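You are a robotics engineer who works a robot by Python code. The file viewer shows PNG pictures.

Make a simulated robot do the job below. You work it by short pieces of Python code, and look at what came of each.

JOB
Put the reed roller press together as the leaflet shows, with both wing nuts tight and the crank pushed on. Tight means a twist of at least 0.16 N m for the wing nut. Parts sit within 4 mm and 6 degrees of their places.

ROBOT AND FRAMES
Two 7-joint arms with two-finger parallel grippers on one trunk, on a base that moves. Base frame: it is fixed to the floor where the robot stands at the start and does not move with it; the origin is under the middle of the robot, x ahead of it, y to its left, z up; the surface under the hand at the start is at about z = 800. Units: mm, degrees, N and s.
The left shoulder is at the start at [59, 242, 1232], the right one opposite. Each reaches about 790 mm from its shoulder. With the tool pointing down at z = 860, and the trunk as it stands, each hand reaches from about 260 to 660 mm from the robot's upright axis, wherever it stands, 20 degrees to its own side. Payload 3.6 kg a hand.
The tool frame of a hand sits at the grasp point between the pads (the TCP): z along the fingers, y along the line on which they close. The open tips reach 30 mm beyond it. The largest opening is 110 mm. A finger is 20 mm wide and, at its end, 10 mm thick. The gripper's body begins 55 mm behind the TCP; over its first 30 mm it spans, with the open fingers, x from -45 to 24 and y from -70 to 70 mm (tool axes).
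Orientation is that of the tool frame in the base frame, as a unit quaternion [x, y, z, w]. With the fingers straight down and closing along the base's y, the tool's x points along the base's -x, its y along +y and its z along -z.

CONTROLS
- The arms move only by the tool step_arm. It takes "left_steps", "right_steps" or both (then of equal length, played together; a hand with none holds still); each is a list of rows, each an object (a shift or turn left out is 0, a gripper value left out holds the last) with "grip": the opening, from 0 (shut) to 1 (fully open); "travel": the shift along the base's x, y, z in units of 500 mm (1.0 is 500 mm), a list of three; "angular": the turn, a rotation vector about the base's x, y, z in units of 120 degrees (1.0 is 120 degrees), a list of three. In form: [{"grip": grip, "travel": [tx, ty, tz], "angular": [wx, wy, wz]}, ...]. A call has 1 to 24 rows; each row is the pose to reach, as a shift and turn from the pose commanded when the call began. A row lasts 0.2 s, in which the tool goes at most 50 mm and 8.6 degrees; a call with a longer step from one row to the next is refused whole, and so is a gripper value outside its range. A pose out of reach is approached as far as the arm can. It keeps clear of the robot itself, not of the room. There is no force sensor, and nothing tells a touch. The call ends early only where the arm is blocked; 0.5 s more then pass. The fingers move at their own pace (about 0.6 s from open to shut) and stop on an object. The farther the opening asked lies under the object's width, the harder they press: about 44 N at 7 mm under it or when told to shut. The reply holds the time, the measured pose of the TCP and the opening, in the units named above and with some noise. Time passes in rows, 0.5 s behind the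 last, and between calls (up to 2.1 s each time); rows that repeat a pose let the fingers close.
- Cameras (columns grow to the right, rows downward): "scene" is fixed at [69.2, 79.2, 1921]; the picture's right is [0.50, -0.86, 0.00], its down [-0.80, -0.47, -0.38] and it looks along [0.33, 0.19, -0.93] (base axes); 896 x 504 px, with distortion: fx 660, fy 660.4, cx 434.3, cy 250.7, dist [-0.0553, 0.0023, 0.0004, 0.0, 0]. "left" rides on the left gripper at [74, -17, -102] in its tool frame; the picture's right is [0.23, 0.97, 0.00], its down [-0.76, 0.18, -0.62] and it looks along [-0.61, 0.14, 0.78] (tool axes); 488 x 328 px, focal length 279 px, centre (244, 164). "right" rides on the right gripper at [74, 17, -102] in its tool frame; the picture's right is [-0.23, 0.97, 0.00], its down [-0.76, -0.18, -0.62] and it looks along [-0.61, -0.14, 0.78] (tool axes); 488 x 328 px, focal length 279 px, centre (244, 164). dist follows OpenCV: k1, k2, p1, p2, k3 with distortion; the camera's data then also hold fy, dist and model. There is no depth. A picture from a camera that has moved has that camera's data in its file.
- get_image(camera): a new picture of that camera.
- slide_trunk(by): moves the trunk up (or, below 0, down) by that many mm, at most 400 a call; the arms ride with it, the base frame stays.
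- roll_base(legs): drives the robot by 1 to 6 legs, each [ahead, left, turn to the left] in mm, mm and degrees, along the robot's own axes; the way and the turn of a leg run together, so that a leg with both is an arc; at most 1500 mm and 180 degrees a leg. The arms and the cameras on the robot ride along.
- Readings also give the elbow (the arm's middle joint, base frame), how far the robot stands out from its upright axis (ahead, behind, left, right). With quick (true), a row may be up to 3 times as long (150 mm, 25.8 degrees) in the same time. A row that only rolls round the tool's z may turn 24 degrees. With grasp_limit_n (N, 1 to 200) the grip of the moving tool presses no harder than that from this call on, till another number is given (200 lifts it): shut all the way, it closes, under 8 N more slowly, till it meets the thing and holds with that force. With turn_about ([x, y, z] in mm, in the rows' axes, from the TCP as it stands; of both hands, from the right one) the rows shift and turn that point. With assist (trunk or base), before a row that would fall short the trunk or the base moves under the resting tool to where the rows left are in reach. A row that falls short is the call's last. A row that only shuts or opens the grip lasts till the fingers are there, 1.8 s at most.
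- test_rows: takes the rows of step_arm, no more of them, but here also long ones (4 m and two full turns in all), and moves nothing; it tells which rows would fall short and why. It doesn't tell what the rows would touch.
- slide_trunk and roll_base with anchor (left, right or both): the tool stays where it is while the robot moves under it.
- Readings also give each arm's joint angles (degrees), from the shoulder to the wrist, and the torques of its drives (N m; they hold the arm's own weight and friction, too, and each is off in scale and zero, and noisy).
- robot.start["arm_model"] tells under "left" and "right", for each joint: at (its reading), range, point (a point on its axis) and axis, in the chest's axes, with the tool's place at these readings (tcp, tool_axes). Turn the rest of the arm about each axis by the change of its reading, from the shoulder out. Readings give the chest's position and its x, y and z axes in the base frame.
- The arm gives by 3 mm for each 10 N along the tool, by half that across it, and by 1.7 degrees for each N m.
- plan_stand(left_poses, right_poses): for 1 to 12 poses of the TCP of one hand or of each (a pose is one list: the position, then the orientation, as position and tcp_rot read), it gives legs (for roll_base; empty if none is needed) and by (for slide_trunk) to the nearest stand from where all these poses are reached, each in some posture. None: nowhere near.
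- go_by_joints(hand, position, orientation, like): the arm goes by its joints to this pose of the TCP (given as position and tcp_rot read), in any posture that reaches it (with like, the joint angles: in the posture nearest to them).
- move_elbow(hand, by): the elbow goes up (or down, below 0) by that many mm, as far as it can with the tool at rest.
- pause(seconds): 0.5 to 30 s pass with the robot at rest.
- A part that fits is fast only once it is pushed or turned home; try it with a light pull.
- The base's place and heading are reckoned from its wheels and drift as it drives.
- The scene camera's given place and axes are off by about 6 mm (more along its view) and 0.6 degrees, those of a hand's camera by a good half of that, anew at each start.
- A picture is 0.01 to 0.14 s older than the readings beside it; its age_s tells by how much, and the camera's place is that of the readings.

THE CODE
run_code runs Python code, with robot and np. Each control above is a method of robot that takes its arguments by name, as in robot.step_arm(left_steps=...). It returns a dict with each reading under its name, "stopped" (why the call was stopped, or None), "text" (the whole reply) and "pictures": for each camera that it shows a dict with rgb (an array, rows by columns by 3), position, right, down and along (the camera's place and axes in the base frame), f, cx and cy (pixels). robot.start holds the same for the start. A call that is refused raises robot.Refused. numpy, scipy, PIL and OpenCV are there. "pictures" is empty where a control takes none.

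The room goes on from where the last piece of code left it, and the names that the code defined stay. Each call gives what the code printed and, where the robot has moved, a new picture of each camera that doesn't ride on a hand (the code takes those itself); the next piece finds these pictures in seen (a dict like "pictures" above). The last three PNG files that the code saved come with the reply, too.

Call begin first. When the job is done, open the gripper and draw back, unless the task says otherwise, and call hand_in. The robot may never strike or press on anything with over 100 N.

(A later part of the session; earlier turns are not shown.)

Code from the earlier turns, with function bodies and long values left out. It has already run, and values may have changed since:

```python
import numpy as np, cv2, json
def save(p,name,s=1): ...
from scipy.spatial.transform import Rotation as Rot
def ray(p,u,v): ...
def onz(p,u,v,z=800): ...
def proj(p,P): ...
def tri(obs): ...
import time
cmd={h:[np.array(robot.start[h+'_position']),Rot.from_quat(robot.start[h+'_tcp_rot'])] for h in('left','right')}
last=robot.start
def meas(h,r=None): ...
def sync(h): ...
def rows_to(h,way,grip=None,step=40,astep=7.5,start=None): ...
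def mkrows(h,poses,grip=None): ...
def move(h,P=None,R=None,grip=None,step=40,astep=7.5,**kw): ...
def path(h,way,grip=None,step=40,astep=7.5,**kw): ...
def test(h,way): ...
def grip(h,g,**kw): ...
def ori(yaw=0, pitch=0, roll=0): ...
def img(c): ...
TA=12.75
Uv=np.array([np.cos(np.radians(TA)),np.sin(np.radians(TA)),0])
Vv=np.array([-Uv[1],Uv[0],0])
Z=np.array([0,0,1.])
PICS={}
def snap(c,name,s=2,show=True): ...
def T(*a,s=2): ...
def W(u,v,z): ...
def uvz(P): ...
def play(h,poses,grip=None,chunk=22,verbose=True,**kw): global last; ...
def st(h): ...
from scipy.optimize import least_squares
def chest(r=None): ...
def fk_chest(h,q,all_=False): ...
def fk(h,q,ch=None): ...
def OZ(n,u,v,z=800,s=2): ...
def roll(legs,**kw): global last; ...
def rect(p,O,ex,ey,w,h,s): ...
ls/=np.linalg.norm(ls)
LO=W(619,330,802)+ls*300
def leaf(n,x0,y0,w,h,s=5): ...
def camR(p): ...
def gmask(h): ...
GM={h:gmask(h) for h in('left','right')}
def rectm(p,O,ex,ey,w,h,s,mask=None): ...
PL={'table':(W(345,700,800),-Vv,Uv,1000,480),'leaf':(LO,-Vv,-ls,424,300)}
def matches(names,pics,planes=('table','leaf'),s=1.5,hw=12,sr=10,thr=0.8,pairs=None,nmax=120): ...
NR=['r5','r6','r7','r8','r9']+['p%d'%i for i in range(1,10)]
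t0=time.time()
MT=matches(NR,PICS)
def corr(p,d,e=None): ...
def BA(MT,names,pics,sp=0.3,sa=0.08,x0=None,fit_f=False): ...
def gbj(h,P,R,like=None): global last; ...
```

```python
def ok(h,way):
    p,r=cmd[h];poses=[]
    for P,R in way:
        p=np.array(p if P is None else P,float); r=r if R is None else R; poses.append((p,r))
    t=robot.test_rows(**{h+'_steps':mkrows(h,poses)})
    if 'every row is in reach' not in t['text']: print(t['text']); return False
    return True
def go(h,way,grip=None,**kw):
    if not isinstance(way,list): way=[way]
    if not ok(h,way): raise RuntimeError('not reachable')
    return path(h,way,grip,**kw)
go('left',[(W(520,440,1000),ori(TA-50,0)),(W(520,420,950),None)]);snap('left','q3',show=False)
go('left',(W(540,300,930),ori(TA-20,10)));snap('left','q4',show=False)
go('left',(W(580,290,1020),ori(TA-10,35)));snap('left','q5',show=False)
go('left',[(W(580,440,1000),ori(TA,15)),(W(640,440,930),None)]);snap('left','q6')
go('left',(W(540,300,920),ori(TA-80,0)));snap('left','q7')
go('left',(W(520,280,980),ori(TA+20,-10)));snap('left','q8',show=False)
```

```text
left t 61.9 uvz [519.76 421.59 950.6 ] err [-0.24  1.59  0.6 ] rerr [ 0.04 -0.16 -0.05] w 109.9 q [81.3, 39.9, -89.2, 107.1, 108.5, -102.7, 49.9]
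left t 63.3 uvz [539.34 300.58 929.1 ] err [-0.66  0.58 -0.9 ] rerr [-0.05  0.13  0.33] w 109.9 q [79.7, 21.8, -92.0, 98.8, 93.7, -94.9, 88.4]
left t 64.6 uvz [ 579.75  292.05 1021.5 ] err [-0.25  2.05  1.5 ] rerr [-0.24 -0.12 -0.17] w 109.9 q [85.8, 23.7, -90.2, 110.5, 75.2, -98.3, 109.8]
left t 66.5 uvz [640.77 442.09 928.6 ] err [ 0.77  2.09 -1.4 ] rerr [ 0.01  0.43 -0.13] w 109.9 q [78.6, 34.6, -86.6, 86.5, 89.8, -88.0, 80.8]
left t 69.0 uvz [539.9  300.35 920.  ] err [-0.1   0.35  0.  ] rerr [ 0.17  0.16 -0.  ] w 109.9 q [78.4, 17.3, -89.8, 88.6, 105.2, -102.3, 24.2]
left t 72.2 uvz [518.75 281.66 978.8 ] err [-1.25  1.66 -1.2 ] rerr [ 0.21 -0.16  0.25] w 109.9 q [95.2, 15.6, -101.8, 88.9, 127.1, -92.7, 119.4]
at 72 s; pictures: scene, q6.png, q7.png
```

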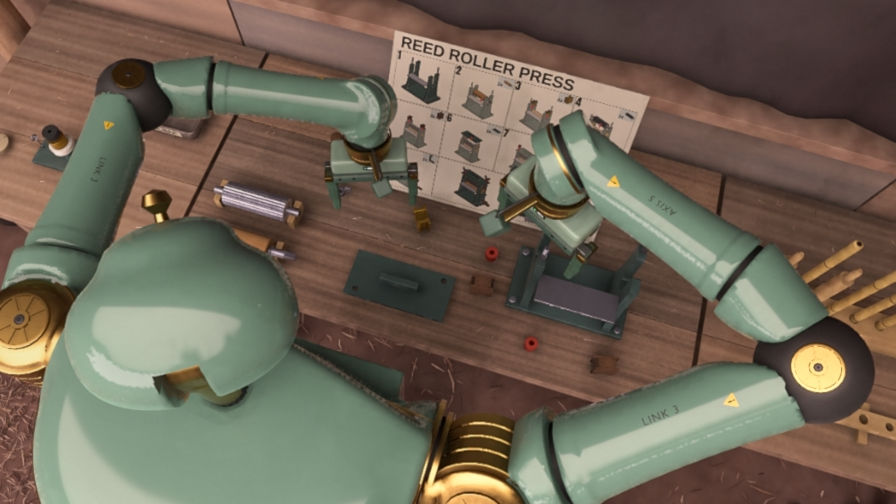

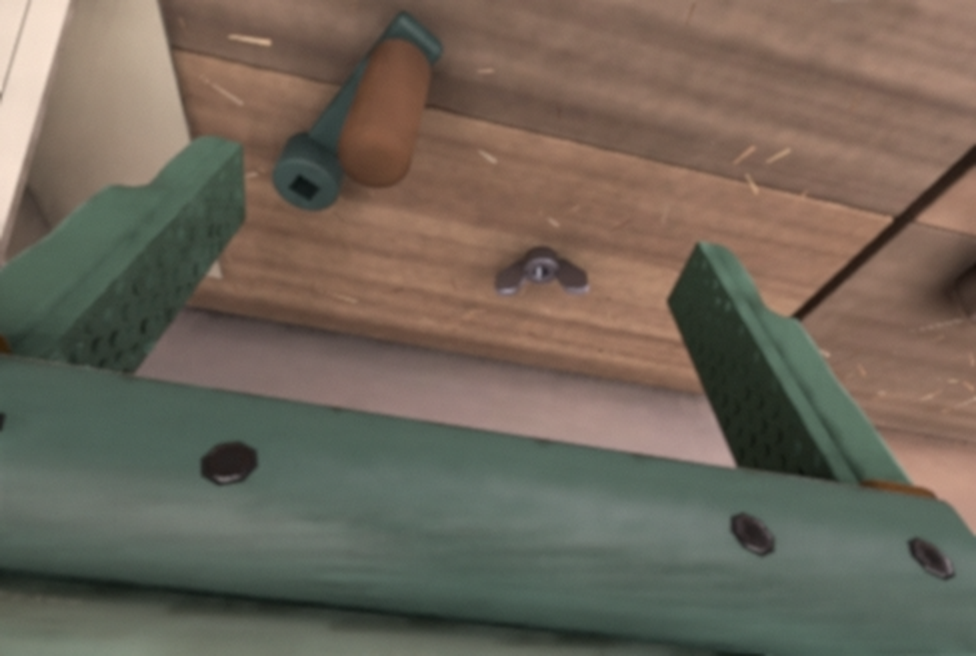

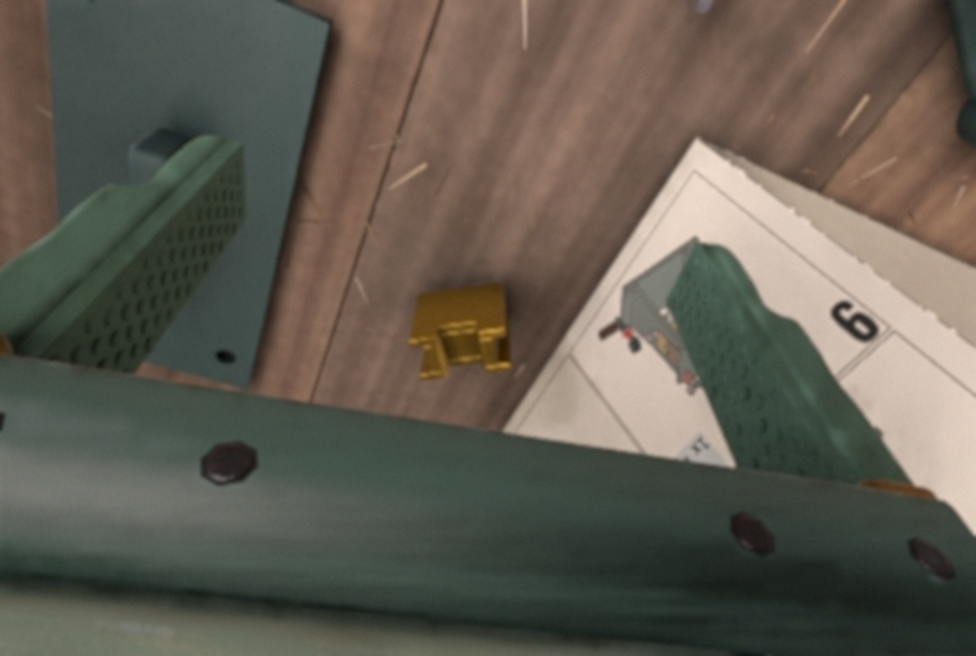

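```python
NL=['q%d'%i for i in range(1,9)]
t0=time.time();MT2=MT+matches(NR+NL,PICS,pairs=lambda a,b:a[0]=='q' or b[0]=='q');print(len(MT2),time.time()-t0)
xb2=BA(MT2,NR+NL,PICS)
print(xb2[20:].reshape(-1,6))
MOUNT={'right':xb2[:6],'left':xb2[6:12]}
CP={n:corr(PICS[n],MOUNT[PICS[n]['hand']],xb2[20+6*i:26+6*i]) for i,n in enumerate(NR+NL)}
def draw(p,polys,s=2,crop=None,col=(255,255,0)):
    im=p['rgb'];x0,y0=0,0
    if crop is not None:
        x0,y0,x1,y1=crop;im=im[y0:y1,x0:x1]
    im=cv2.resize(im,None,fx=s,fy=s,interpolation=cv2.INTER_CUBIC)
    for P in polys:
        P=np.atleast_2d(P);uv=((proj(p,P)-[x0,y0]+.5)*s-.5)
        if len(P)==1: cv2.drawMarker(im,tuple(np.round(uv[0]).astype(int)),col,cv2.MARKER_CROSS,9,1)
        else: cv2.polylines(im,[np.round(uv*16).astype(np.int32)],False,col,1,cv2.LINE_AA,4)
    return im
def fingers(p,w):
    out=[]
    for sg in(1,-1):
        out.append(p['tcp']+p['R'].apply([[10,sg*w/2,-30],[10,sg*w/2,30],[-10,sg*w/2,30],[-10,sg*w/2,-30]]))
    return out
for n in('p1','q7'):
    p=corr(PICS[n],MOUNT[PICS[n]['hand']]);save(draw(p,fingers(p,110),3,(50,40,440,250)),n+'.png')
```

```text
979 23.34916639328003
R mount [ 1.67  1.   -3.9  -0.09  0.02  0.53] +- [0.28 0.43 0.29 0.06 0.06 0.05]
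L mount [ 4.41  2.39  9.85  0.11 -0.16  0.13] +- [0.38 0.51 0.35 0.09 0.07 0.05]
planes [ 0.49 -0.25 -2.65 -0.25  0.03  0.06  0.  ] median res 0.25062405094282325 inl 0.8416751787538305
pose dev rms [0.26 0.19 0.26 0.04 0.07 0.04]
[[-0.27  0.2   0.51 -0.02 -0.1   0.01]
 [ 0.03  0.17 -0.44  0.03  0.11  0.09]
 [ 0.22 -0.28 -0.04 -0.08  0.01 -0.06]
 [-0.33  0.33 -0.47  0.01  0.15  0.06]
 [ 0.5  -0.22  0.29 -0.03 -0.15 -0.05]
 [ 0.27  0.12 -0.12  0.01 -0.03 -0.  ]
 [-0.3   0.25  0.12  0.01  0.05 -0.01]
 [ 0.03  0.14 -0.08  0.04 -0.01 -0.03]
 [-0.33 -0.18  0.19 -0.04  0.05  0.  ]
 [ 0.06  0.17  0.14  0.07  0.01  0.01]
 [ 0.19  0.05  0.02 -0.02 -0.05  0.03]
 [-0.35 -0.11 -0.01  0.06  0.09  0.01]
 [ 0.15 -0.23 -0.09 -0.05 -0.05 -0.05]
 [-0.02 -0.23 -0.16 -0.07  0.02 -0.01]
 [-0.07 -0.03 -0.03 -0.02  0.04  0.01]
 [ 0.06  0.07  0.02  0.01 -0.02  0.05]
 [ 0.53  0.14 -0.31  0.06 -0.08 -0.03]
 [ 0.26  0.13 -0.39 -0.01  0.01 -0.  ]
 [ 0.14 -0.28  0.4   0.02 -0.12 -0.02]
 [-0.17 -0.25  0.29 -0.02 -0.03 -0.06]
 [-0.3   0.11 -0.04  0.03  0.07 -0.  ]
 [-0.29 -0.07  0.21 -0.02  0.06  0.05]]
at 72 s; pictures: p1.png, q7.png
```

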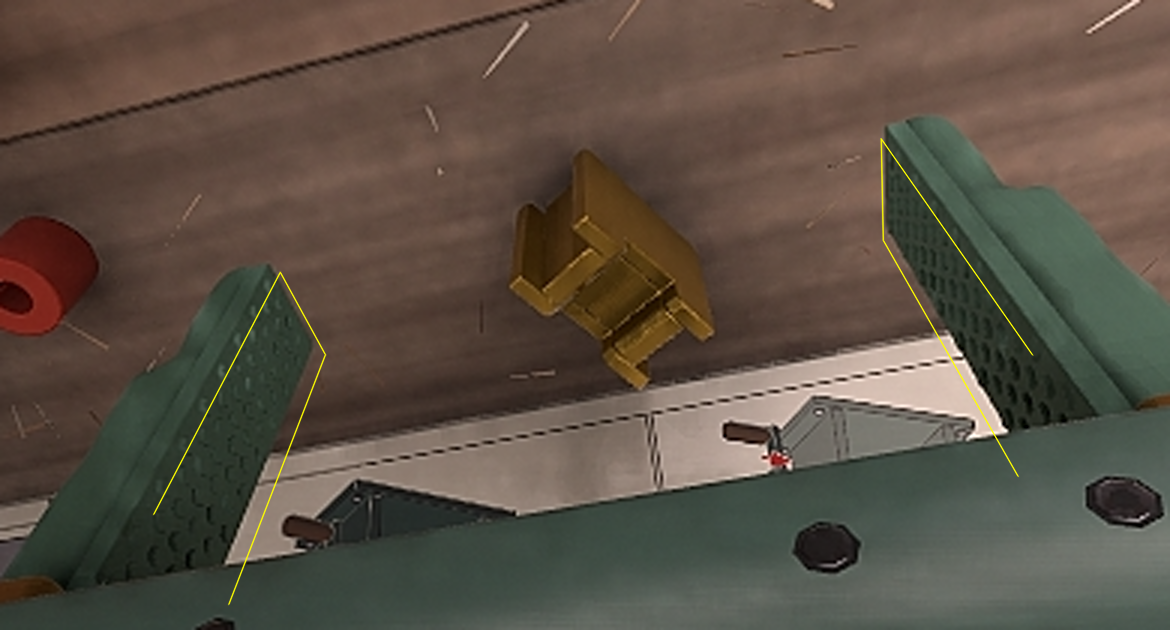

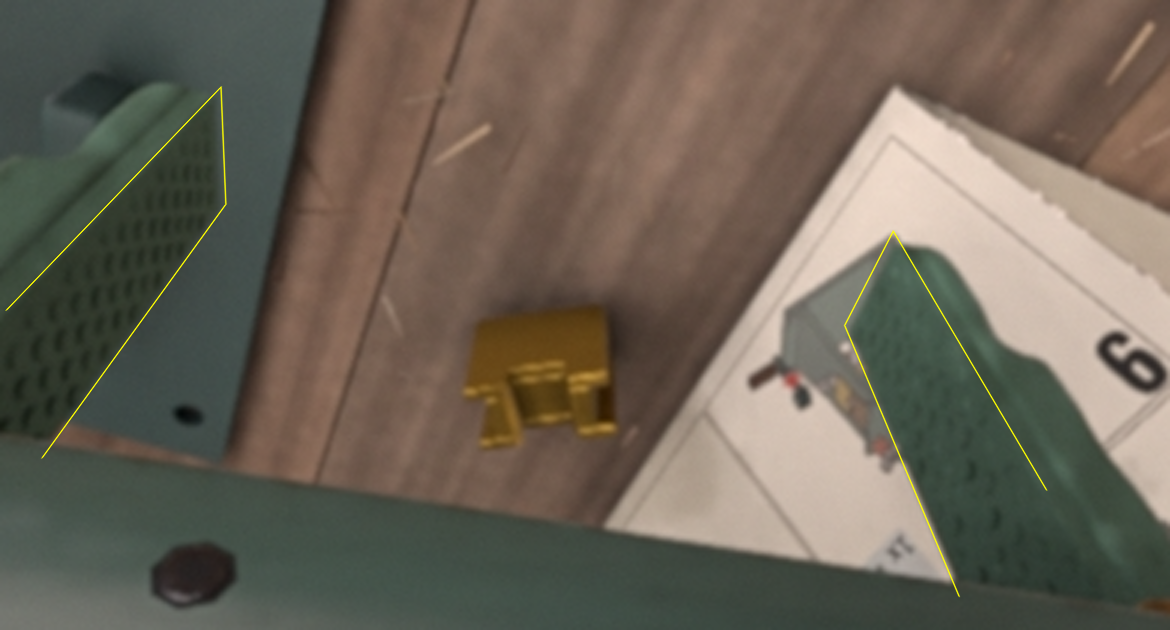

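```python
last=robot.pause(seconds=1.0)
for h in('left','right'):
    p=img(h);P,R=meas(h);print(h,R.inv().apply(p['position']-P),np.round(R.inv().as_matrix()@camR(p),4).T.tolist())
for n in NR+NL:
    p=PICS[n];print(n,p['R'].inv().apply(p['position']-p['tcp']),np.round(p['R'].inv().apply(p['along']),4).tolist(),np.round(p['R'].inv().apply(p['right']),4).tolist())
```

```text
left [  73.36  -18.7  -102.74] [[0.2287, 0.9736, -0.0008], [-0.7599, 0.178, -0.6252], [-0.6086, 0.1435, 0.7804]]
right [  72.35   17.53 -101.63] [[-0.2262, 0.9741, 0.0008], [-0.7629, -0.1766, -0.6219], [-0.6057, -0.1412, 0.783]]
r5 [ 74.01  18.39 -99.84] [-0.6075, -0.1411, 0.7817] [-0.2255, 0.9742, 0.0005]
r6 [  73.69   17.15 -103.17] [-0.6083, -0.1415, 0.781] [-0.2258, 0.9742, 0.0006]
r7 [  75.13   17.74 -101.09] [-0.6085, -0.1393, 0.7813] [-0.227, 0.9739, -0.0033]
r8 [  72.55   16.2  -101.49] [-0.6066, -0.1422, 0.7822] [-0.2266, 0.974, 0.0012]
r9 [  75.09   18.8  -102.55] [-0.6076, -0.1412, 0.7815] [-0.2258, 0.9742, 0.0004]
p1 [  76.33   16.88 -100.87] [-0.6068, -0.1421, 0.7821] [-0.228, 0.9737, 0.0001]
p2 [  73.5    16.92 -101.82] [-0.6057, -0.142, 0.783] [-0.2285, 0.9735, -0.0002]
p3 [  72.79   16.79 -101.39] [-0.6068, -0.1432, 0.7819] [-0.227, 0.9739, 0.0021]
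p4 [  73.7    17.56 -100.79] [-0.6065, -0.1414, 0.7823] [-0.2275, 0.9738, -0.0003]
p5 [  74.51   17.82 -102.  ] [-0.6079, -0.1437, 0.7809] [-0.227, 0.9739, 0.0024]
p6 [  72.71   18.05 -101.91] [-0.6074, -0.1426, 0.7814] [-0.2286, 0.9736, -0.0001]
p7 [  72.99   17.92 -101.97] [-0.608, -0.1404, 0.7814] [-0.2256, 0.9742, -0.0005]
p8 [  75.97   18.46 -102.36] [-0.6074, -0.1423, 0.7816] [-0.227, 0.9738, 0.0009]
p9 [  74.64   17.23 -102.11] [-0.6064, -0.1433, 0.7821] [-0.2299, 0.9732, -0.0]
q1 [  74.15  -15.74 -102.69] [-0.6079, 0.1416, 0.7813] [0.2278, 0.9738, 0.0008]
q2 [  74.45  -17.31 -102.03] [-0.6076, 0.1389, 0.782] [0.2257, 0.9742, 0.0024]
q3 [  74.65  -18.75 -103.14] [-0.6062, 0.141, 0.7827] [0.2284, 0.9736, 0.0015]
q4 [  75.18  -17.03 -103.43] [-0.609, 0.1415, 0.7804] [0.2257, 0.9742, -0.0006]
q5 [  75.9   -17.53 -102.19] [-0.6069, 0.1419, 0.782] [0.2271, 0.9739, -0.0004]
q6 [  74.52  -16.12 -102.02] [-0.6076, 0.1423, 0.7814] [0.2288, 0.9734, 0.0007]
q7 [  72.65  -17.51 -102.22] [-0.607, 0.1406, 0.7821] [0.2257, 0.9742, 0.0001]
q8 [  72.95  -17.12 -103.36] [-0.6069, 0.1388, 0.7827] [0.2243, 0.9745, 0.0012]
at 73 s; pictures: scene
```

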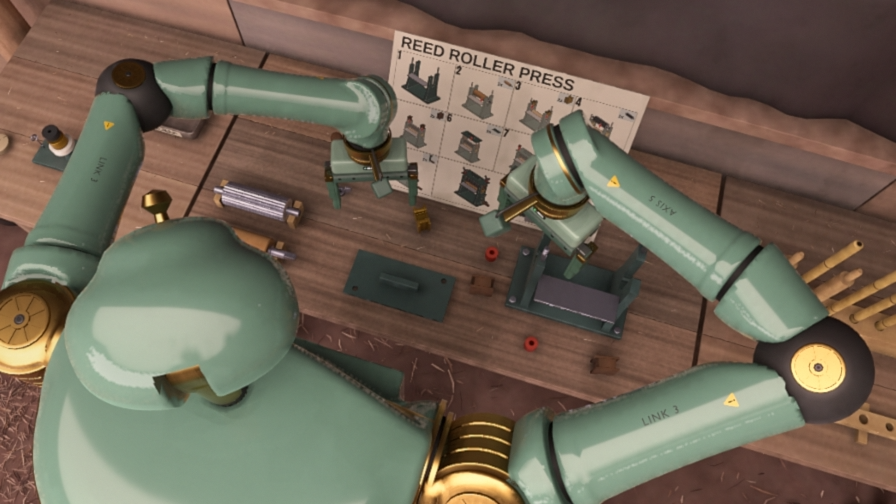

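```python
NOM={}
for h,sg in(('right',1),('left',-1)):
    a=np.radians(13.13)*sg;pos=np.array([76.1*np.cos(a),76.1*np.sin(a),-102.0])
    al=np.array([-0.6235*np.cos(a),-0.6235*np.sin(a),np.sqrt(1-0.6235**2)]);ri=np.array([-np.sin(a),np.cos(a),0]);dn=np.cross(al,ri)
    NOM[h]=(pos,np.stack([ri,dn,al],1))
def toolpose(p,h=None):
    h=h or p['hand'];pos,C=NOM[h];R=Rot.from_matrix(camR(p)@C.T);return p['position']-R.apply(pos),R
for n in NR+NL:
    p=PICS[n];P,R=toolpose(p);print(n,'cam-cmd',uvz(P-p['cmd'][0]),uvz(np.degrees((R*p['cmd'][1].inv()).as_rotvec())),' read-cam',uvz(p['tcp']-P),uvz(np.degrees((p['R']*R.inv()).as_rotvec())))
for n in('p1','q7'):
    P,R=toolpose(PICS[n]);p=corr(PICS[n],MOUNT[PICS[n]['hand']]);p['tcp'],p['R']=P,R;save(draw(p,fingers(p,110),3,(50,40,440,250)),n+'.png')
```

```text
r5 cam-cmd [-0.31 -1.16 -0.32] [-0.23  0.08 -0.34]  read-cam [-1.62 -1.15  1.42] [ 0.09  0.01 -0.04]
r6 cam-cmd [ 1.1  -0.83  1.31] [-0.13  0.01 -0.33]  read-cam [ 0.5   0.13 -1.31] [ 0.09  0.07 -0.02]
r7 cam-cmd [2.05 0.56 1.8 ] [-0.03 -0.01 -0.26]  read-cam [ 0.01 -0.76  1.2 ] [-0.12  0.09 -0.13]
r8 cam-cmd [-1.72 -0.67  1.68] [-0.05 -0.1   0.14]  read-cam [-1.53  1.15 -0.38] [ 0.06 -0.05  0.01]
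r9 cam-cmd [-2.06  1.44 -0.16] [-0.26  0.19 -0.13]  read-cam [ 1.05 -1.57 -0.24] [ 0.06  0.02 -0.07]
p1 cam-cmd [0.56 0.12 1.14] [-0.12 -0.08 -0.06]  read-cam [2.28 0.47 1.16] [-0.01 -0.02  0.05]
p2 cam-cmd [-1.   -0.25  0.39] [-0.29  0.27 -0.28]  read-cam [0.05 0.57 0.31] [-0.1  -0.03  0.08]
p3 cam-cmd [-1.32  0.52  1.48] [0.06 0.21 0.03]  read-cam [0.21 1.43 0.62] [ 0.01 -0.12 -0.01]
p4 cam-cmd [0.03 0.57 0.53] [-0.02 -0.19 -0.22]  read-cam [-0.42 -0.17  1.27] [-0.04 -0.03  0.02]
p5 cam-cmd [-2.29  0.18  0.19] [-0.17  0.14  0.21]  read-cam [ 0.4  -0.11 -0.09] [0.12 0.11 0.  ]
p6 cam-cmd [-0.46  0.34 -0.64] [-0.16  0.26 -0.  ]  read-cam [-0.72 -1.35 -0.36] [-0.01  0.    0.09]
p7 cam-cmd [-1.37 -0.14  1.36] [-0.25 -0.02 -0.11]  read-cam [-0.54 -1.23 -0.56] [-0.02  0.05 -0.08]
p8 cam-cmd [-0.79  1.59  1.09] [-0.4   0.24  0.01]  read-cam [ 0.64 -1.95 -0.69] [ 0.05 -0.03 -0.02]
p9 cam-cmd [-0.89  0.83  0.97] [-0.05 -0.08  0.08]  read-cam [ 0.42 -0.54 -0.07] [-0.03 -0.    0.16]
q1 cam-cmd [0.34 2.81 2.06] [ 0.07 -0.19 -0.08]  read-cam [-0.05 -1.53 -0.76] [ 0.03  0.06 -0.04]
q2 cam-cmd [1.04 0.18 0.51] [ 0.22  0.03 -0.01]  read-cam [ 0.38 -0.28 -0.01] [ 0.01 -0.14  0.08]
q3 cam-cmd [-1.86  1.11  1.63] [ 0.02 -0.04  0.02]  read-cam [ 1.62  0.48 -1.03] [ 0.02 -0.12 -0.07]
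q4 cam-cmd [-1.61  1.19  0.53] [-0.02 -0.01  0.26]  read-cam [ 0.95 -0.61 -1.43] [-0.03  0.13  0.07]
q5 cam-cmd [-1.86  2.12  0.59] [-0.22 -0.11 -0.16]  read-cam [ 1.61 -0.07  0.91] [-0.02 -0.02 -0.01]
q6 cam-cmd [ 0.4   3.33 -1.43] [-0.05  0.39 -0.04]  read-cam [ 0.37 -1.24  0.03] [ 0.06  0.04 -0.09]
q7 cam-cmd [-0.2  -1.13  0.18] [ 0.19  0.17 -0.09]  read-cam [ 0.1   1.48 -0.18] [-0.02 -0.01  0.09]
q8 cam-cmd [ 0.05  1.92 -0.14] [ 0.09 -0.15  0.1 ]  read-cam [-1.3  -0.26 -1.06] [ 0.12 -0.01  0.15]
at 73 s; pictures: p1.png, q7.png
```

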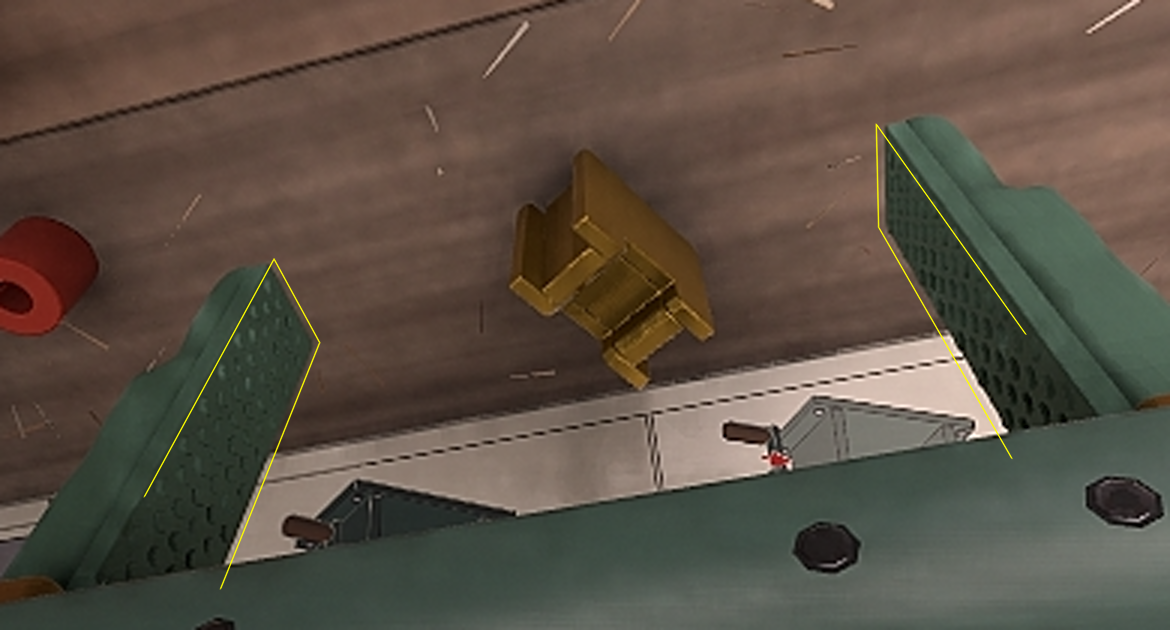

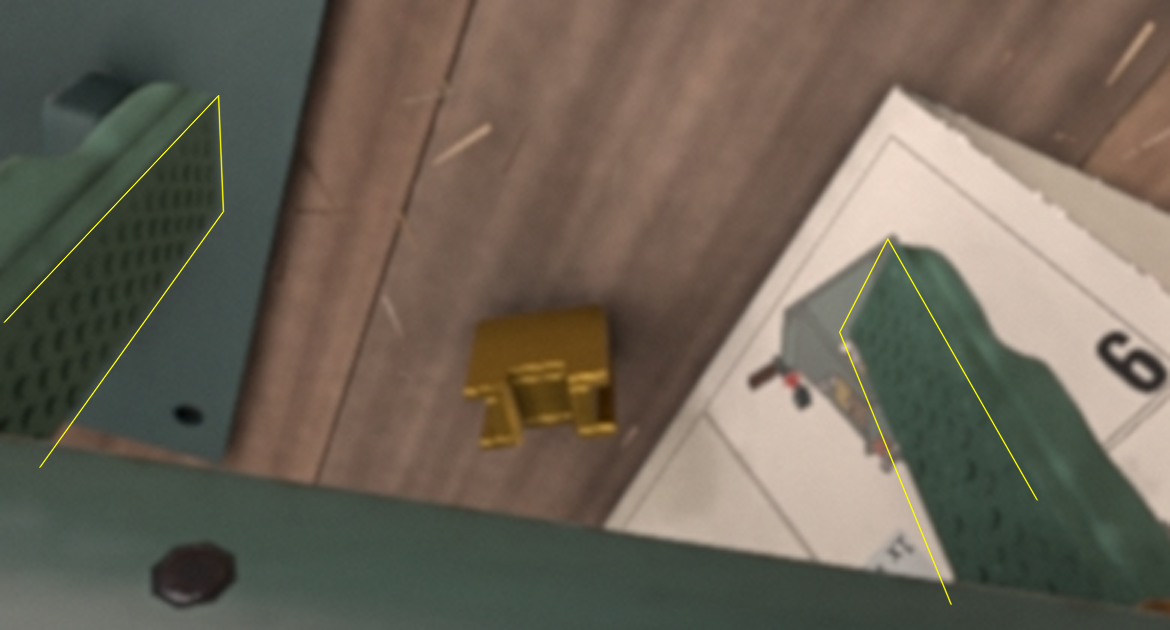

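```python
def tp(h):
    return toolpose(img(h),h)
def rebase(h):
    cmd[h]=list(tp(h));return cmd[h]
sync=rebase
def fine(h,P,R,tol=0.3,atol=0.15,n=4,verbose=True):
    P=np.array(P,float)
    for i in range(n):
        Pm,Rm=rebase(h);e=P-Pm;a=np.degrees((R*Rm.inv()).as_rotvec())
        if np.linalg.norm(e)<tol and np.linalg.norm(a)<atol: break
        move(h,P,R,verbose=False)
    else:
        Pm,Rm=rebase(h);e=P-Pm;a=np.degrees((R*Rm.inv()).as_rotvec())
    if verbose: print('fine',h,i,'at',uvz(Pm),'err',uvz(-e),uvz(-a))
ODO=[np.zeros(3)]
def snap(c,name,s=2,show=True):
    p=img(c)
    if c!='scene':
        p['hand']=c;p['tcp'],p['R']=toolpose(p);p['cmd']=(cmd[c][0].copy(),cmd[c][1]);p['w']=last[c+'_gripper_width']
        PICS[name]=p;p=CP[name]=corr(p,MOUNT[c])
    else: PICS[name]=CP[name]=p
    if show: save(p,name+'.png',s)
    return p
for n in NR+NL: CP[n]['tcp'],CP[n]['R']=toolpose(PICS[n])
def T(*a,s=2,q=False):
    obs=[(CP[a[i]],(a[i+1]+.5)/s-.5,(a[i+2]+.5)/s-.5) for i in range(0,len(a),3)]
    X,res=tri(obs)
    if not q: print('uvz',uvz(X),res)
    return X
def OZ(n,u,v,z=800,s=2):
    X=onz(CP[n],(u+.5)/s-.5,(v+.5)/s-.5,z);print(n,(u,v),'uvz',uvz(X));return X
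def ortho(n,c,ex,ey,w,h,s=6,grid=10,polys=(),lab=None,gain=1.0):
    p=CP[n] if isinstance(n,str) else n
    O=c-ex*w/2-ey*h/2;im=rect(p,O,ex,ey,w,h,s)
    if gain!=1: im=(255*(im/255.)**(1/gain)).astype(np.uint8)
    im=np.ascontiguousarray(im);ov=im.copy()
    if grid:
        a0=O@ex;b0=O@ey;sx=lab[0] if lab else 1;sy=lab[1] if lab else 1
        for a in np.arange(np.ceil(a0/grid)*grid,a0+w,grid):
            x=int(round((a-a0)*s));cv2.line(ov,(x,0),(x,im.shape[0]),(0,255,255),1);cv2.putText(im,'%d'%round(a*sx),(x+2,12),0,0.38,(255,255,0),1);cv2.putText(ov,'%d'%round(a*sx),(x+2,12),0,0.38,(255,255,0),1)
        for b in np.arange(np.ceil(b0/grid)*grid,b0+h,grid):
            y=int(round((b-b0)*s));cv2.line(ov,(0,y),(im.shape[1],y),(0,255,255),1);cv2.putText(im,'%d'%round(b*sy),(2,y-2),0,0.38,(255,255,0),1);cv2.putText(ov,'%d'%round(b*sy),(2,y-2),0,0.38,(255,255,0),1)
        im=cv2.addWeighted(im,0.75,ov,0.25,0)
    for P in polys:
        P=np.atleast_2d(P);o=p['position'];nn=np.cross(ex,ey);d=P-o;X=o+d*(((c-o)@nn)/(d@nn))[:,None]
        uv=np.stack([(X-O)@ex,(X-O)@ey],1)*s
        if len(P)==1: cv2.drawMarker(im,tuple(np.round(uv[0]).astype(int)),(255,0,255),cv2.MARKER_CROSS,9,1)
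        else: cv2.polylines(im,[np.round(uv*16).astype(np.int32)],False,(255,0,255),1,cv2.LINE_AA,4)
    return im
def top(n,u,v,z,w=80,h=80,s=6,**kw):
    return ortho(n,W(u,v,z),-Vv,-Uv,w,h,s,lab=(-1,-1),**kw)
def hs(*ims,name='a.png'):
    H=max(i.shape[0] for i in ims);save(np.hstack([np.pad(i,((0,H-i.shape[0]),(0,4),(0,0))) for i in ims]),name)
def zoom(n,u,v,w=120,h=120,s=5,polys=(),gain=1.0):
    p=dict(CP[n]);x0=int(max(0,min(488-w,u-w//2)));y0=int(max(0,min(328-h,v-h//2)))
    if gain!=1: p['rgb']=(255*(p['rgb']/255.)**(1/gain)).astype(np.uint8)
    print('zoom',n,'origin',x0,y0,'scale',s);return draw(p,polys,s,(x0,y0,x0+w,y0+h))
T('q1',575,115,'p6',975,172);T('p6',670,75,'q2',391,364);T('p6',597,283,'q2',576,355)
hs(zoom('p6',370,50,130,100,8))
hs(zoom('p7',230,125,100,90,8,gain=1.5),zoom('q6',175,60,100,110,7,gain=1.5),name='b.png')
```

```text
uvz [412.2  595.84 835.31] [9.02, 9.02]
uvz [424.81 407.1  832.19] [0.07, 0.07]
uvz [506.67 432.08 832.34] [0.4, 0.4]
zoom p6 origin 305 0 scale 8
zoom p7 origin 180 80 scale 8
zoom q6 origin 125 5 scale 7
at 73 s; pictures: a.png, b.png
```

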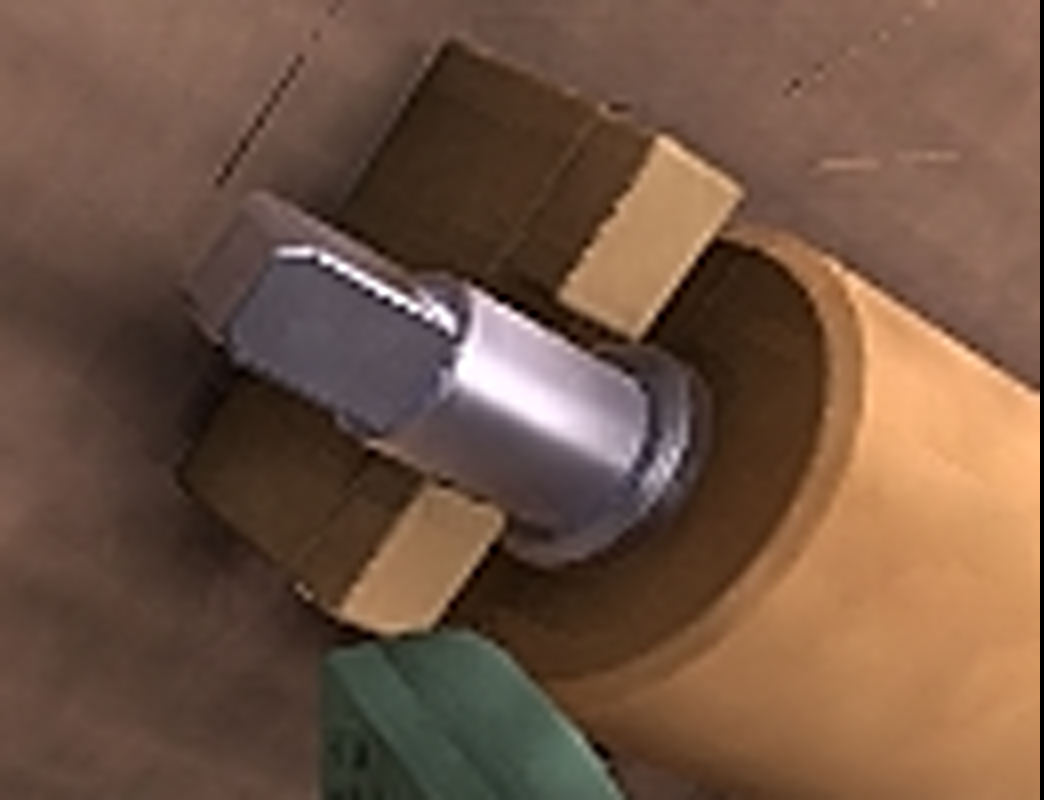

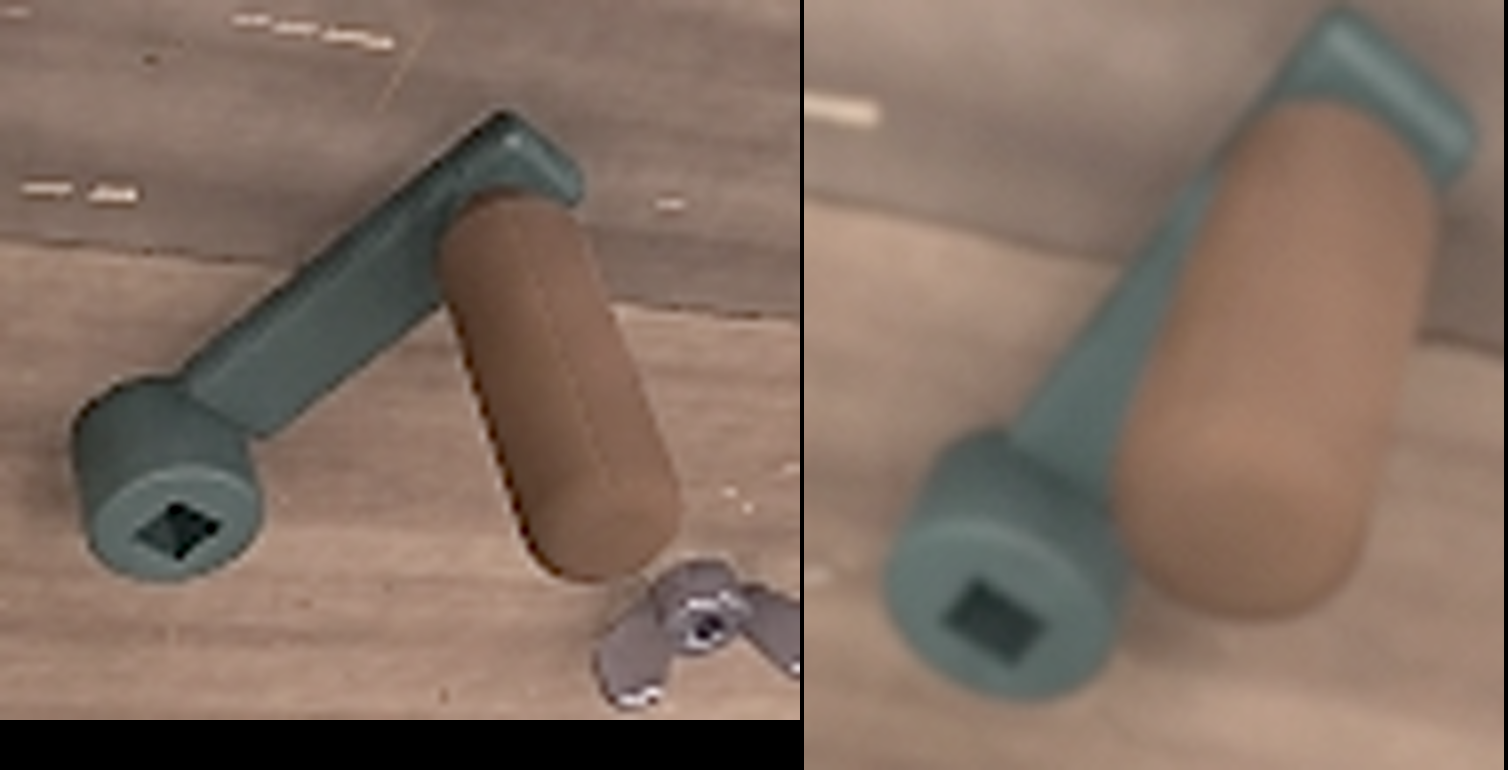

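```python
def side(n,u,v,z,w=60,h=60,s=8,**kw):  # plane V=const, seen from -V (right side): right = +U
    return ortho(n,W(u,v,z),Uv,-Z,w,h,s,lab=(1,-1),**kw)
def front(n,u,v,z,w=60,h=60,s=8,**kw):  # plane U=const
    return ortho(n,W(u,v,z),-Vv,-Z,w,h,s,lab=(-1,-1),**kw)
hs(top('q1',465,510,829,240,150,5))
hs(top('q2',465,510,829,240,150,5),name='b.png')
hs(side('p6',425,406,829,30,30,18,grid=5,gain=1.5),top('p6',425,425,832.5,60,40,14,grid=5,gain=1.5),name='c.png')
```

```text
at 73 s; pictures: a.png, b.png, c.png
```

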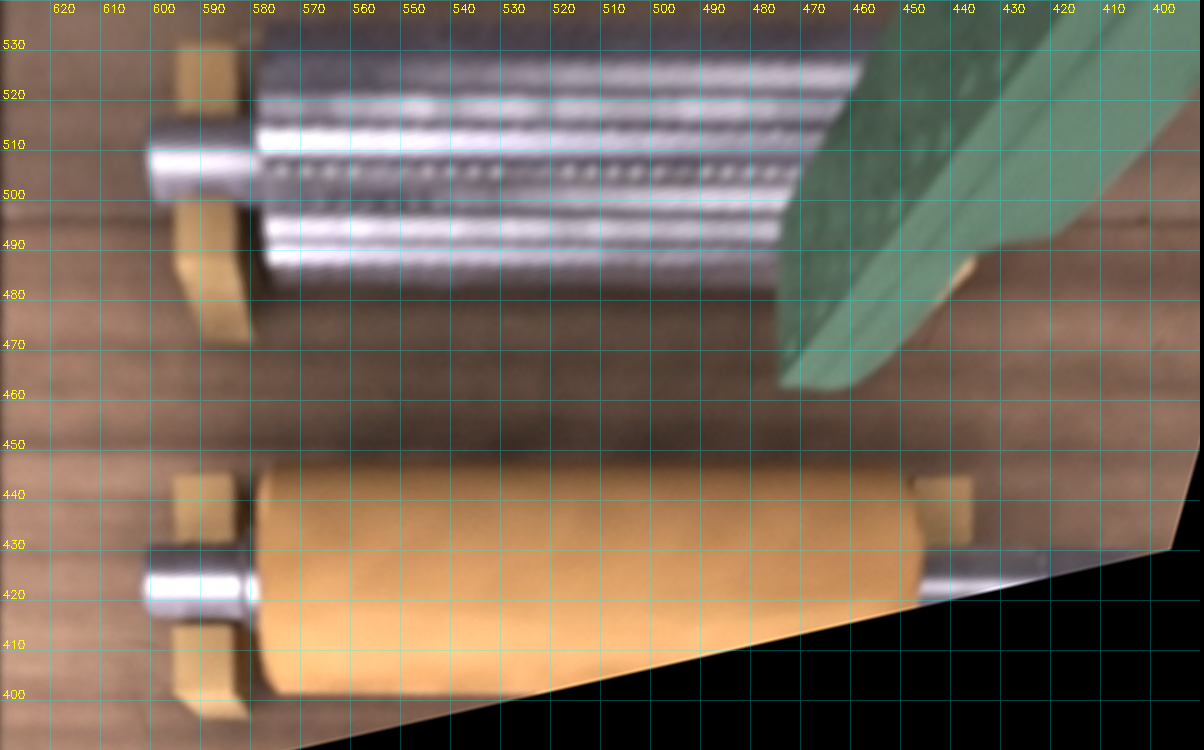

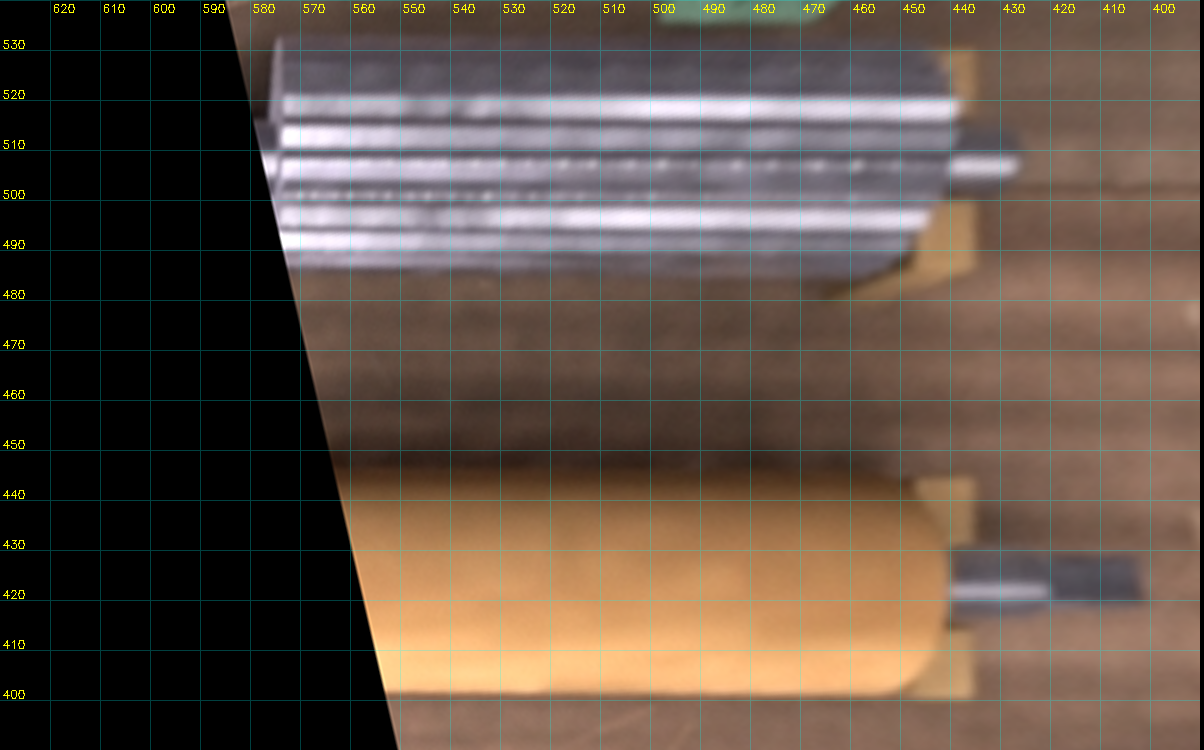

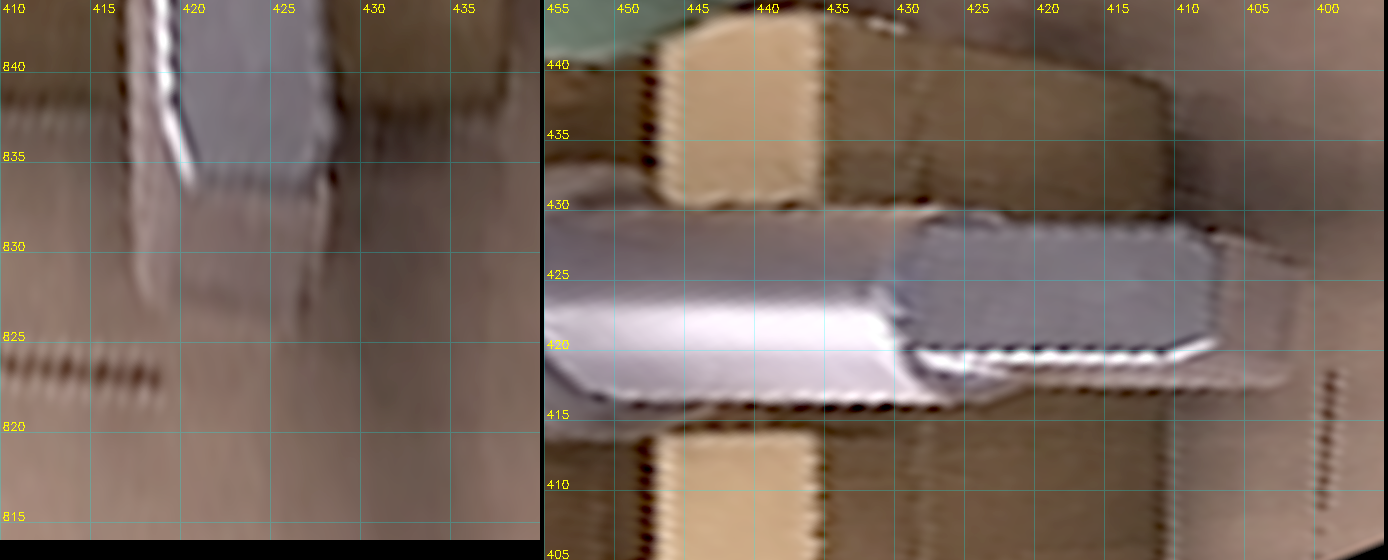

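```python
go('left',[(W(500,330,1100),ori(TA-20,0)),(W(470,480,1130),ori(TA-60,0))])
roll([[0,-275,0]])
go('right',(W(470,-90,1110),ori(TA,0)));snap('right','f1')
go('right',(W(500,-20,1075),ori(TA-40,0)));snap('right','f2')
go('right',(W(500,-150,1075),ori(TA+35,0)));snap('right','f3')
```

```text
left t 76.2 uvz [ 470.25  480.57 1129.7 ] err [ 0.25  0.57 -0.3 ] rerr [ 0.25 -0.04 -0.04] w 109.9 q [104.3, 53.9, -83.1, 121.2, 143.8, -123.1, 51.4]
None [76.1, -2.5, 12.8] [ 73.67 -19.23   0.  ] [460.0, 297.0, 543.0, 547.0]
right t 80.2 uvz [ 470.3   -91.04 1109.9 ] err [ 0.3  -1.04 -0.1 ] rerr [0.35 0.08 0.11] w 110.0 q [127.6, 23.3, -113.3, 112.8, -90.1, 84.2, -125.0]
right t 81.9 uvz [ 499.57  -21.07 1074.5 ] err [-0.43 -1.07 -0.5 ] rerr [0.05 0.1  0.07] w 110.0 q [120.1, 9.8, -112.7, 98.2, -91.3, 82.8, -84.3]
right t 84.5 uvz [ 498.82 -149.88 1074.5 ] err [-1.18  0.12 -0.5 ] rerr [-0.09 -0.13 -0.1 ] w 110.0 q [126.0, 30.6, -121.2, 112.6, -93.5, 80.0, -166.6]
at 84 s; pictures: scene, f1.png, f2.png, f3.png
```

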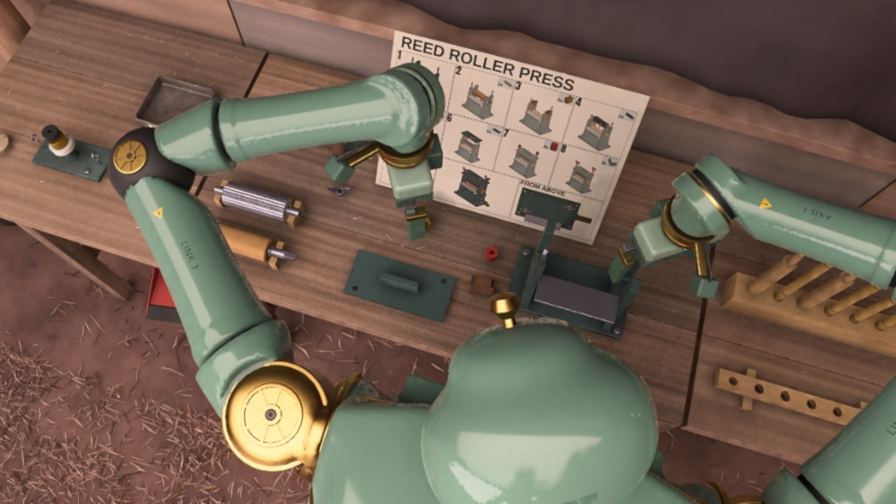

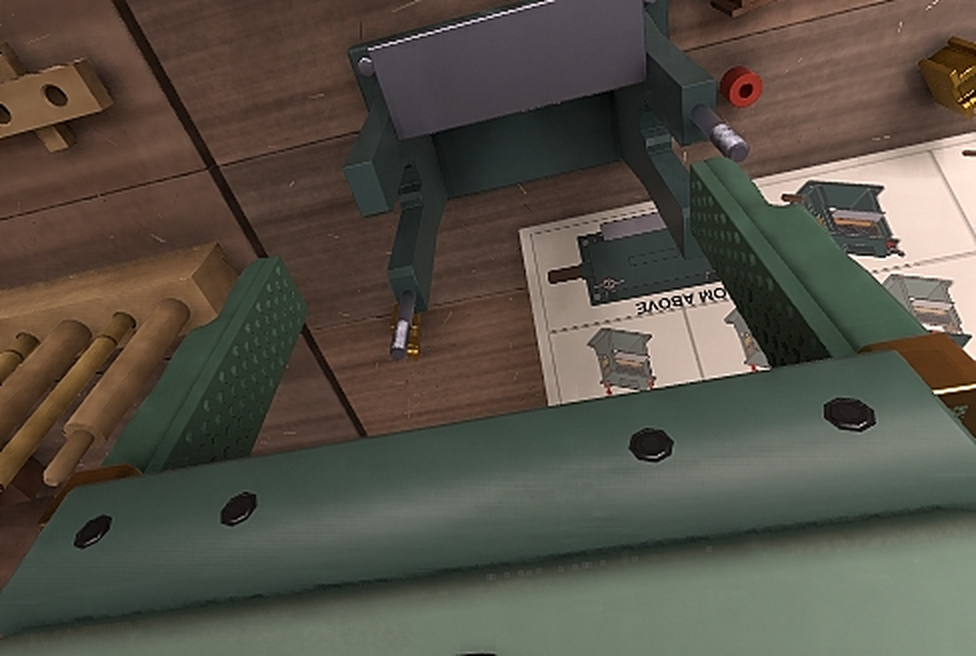

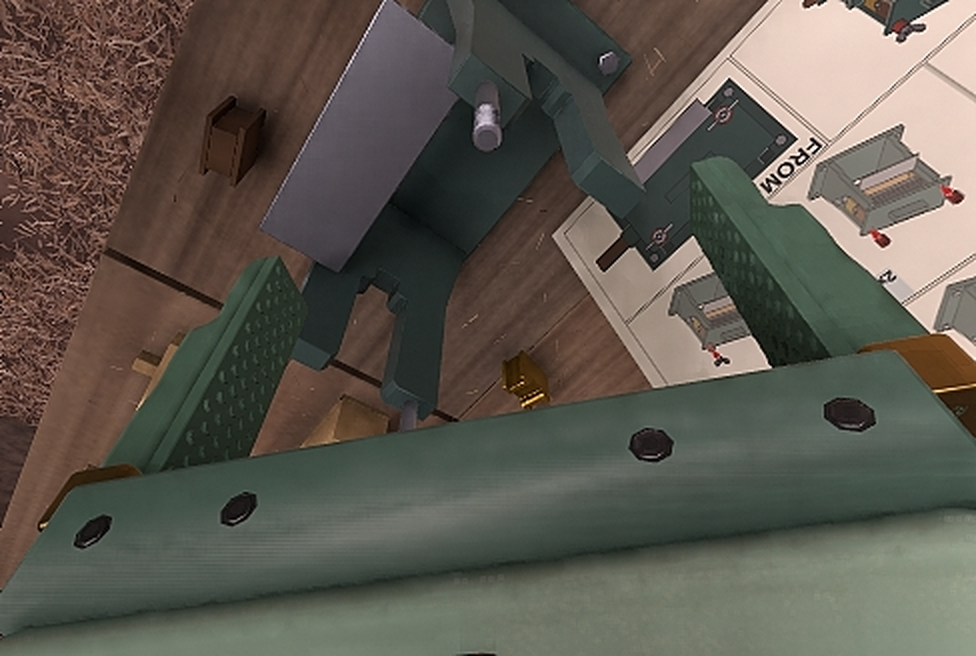

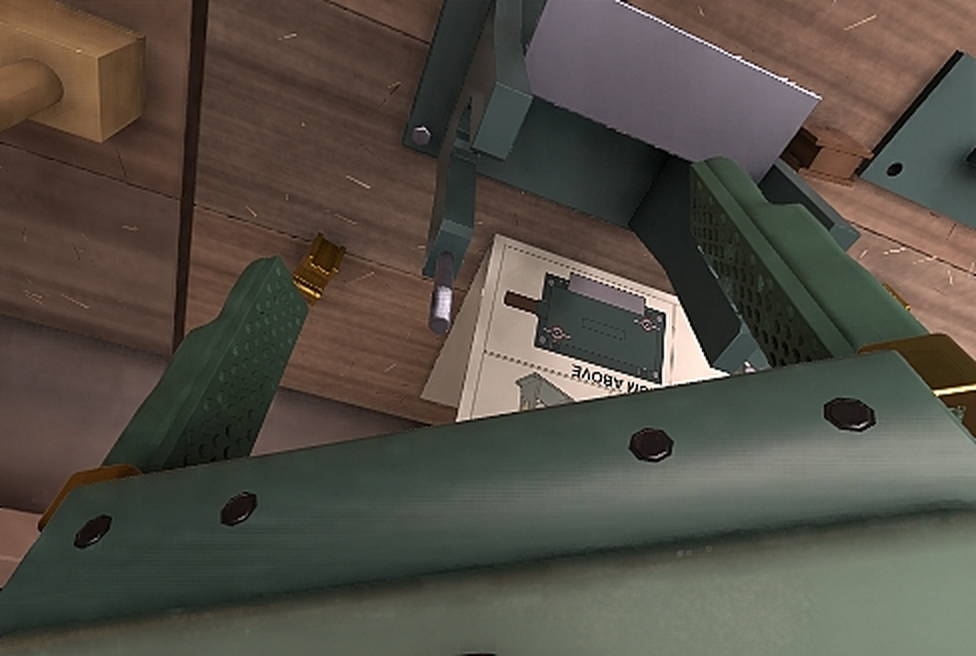

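```python
def yawway(P,y0,y1,pitch=0,n=None):
    n=n or int(np.ceil(abs(y1-y0)/60));return [(P,ori(y0+(y1-y0)*(i+1)/n,pitch)) for i in range(n)]
go('right',[(W(520,-100,1075),ori(TA-20,0)),(W(520,-100,1075),ori(TA-90,0))]);snap('right','f4')
go('right',[(W(540,-130,1075),ori(TA-150,0))]);snap('right','f5',show=False)
go('right',[(W(540,-80,1075),ori(TA-210,0))]);snap('right','f6',show=False)
go('right',[(W(520,-60,1075),ori(TA-270,0))]);snap('right','f7')
go('right',[(W(520,-160,1075),ori(TA-270,0))]);snap('right','f8')
```

```text
right t 88.4 uvz [ 519.99 -100.74 1075.  ] err [-0.01 -0.74  0.  ] rerr [ 0.07 -0.09  0.16] w 110.0 q [121.8, 22.1, -116.6, 103.5, -93.2, 82.8, -41.9]
right t 90.6 uvz [ 540.27 -128.92 1076.3 ] err [0.27 1.08 1.3 ] rerr [-0.02  0.11 -0.08] w 110.0 q [120.8, 25.8, -116.9, 100.7, -94.6, 85.2, 11.7]
right t 92.6 uvz [ 539.65  -79.56 1076.  ] err [-0.35  0.44  1.  ] rerr [-0.06  0.15 -0.36] w 110.0 q [119.2, 18.2, -114.3, 96.3, -93.8, 85.8, 75.5]
right t 94.7 uvz [ 519.64  -60.58 1075.9 ] err [-0.36 -0.58  0.9 ] rerr [-0.07  0.09 -0.25] w 110.0 q [118.0, 16.6, -111.3, 98.8, -96.0, 87.1, 140.1]
right t 95.7 uvz [ 517.22 -162.35 1075.5 ] err [-2.78 -2.35  0.5 ] rerr [ 0.16 -0.02  0.07] w 110.0 q [122.0, 33.3, -116.7, 109.1, -97.8, 86.1, 132.9]
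at 96 s; pictures: scene, f4.png, f7.png, f8.png
```

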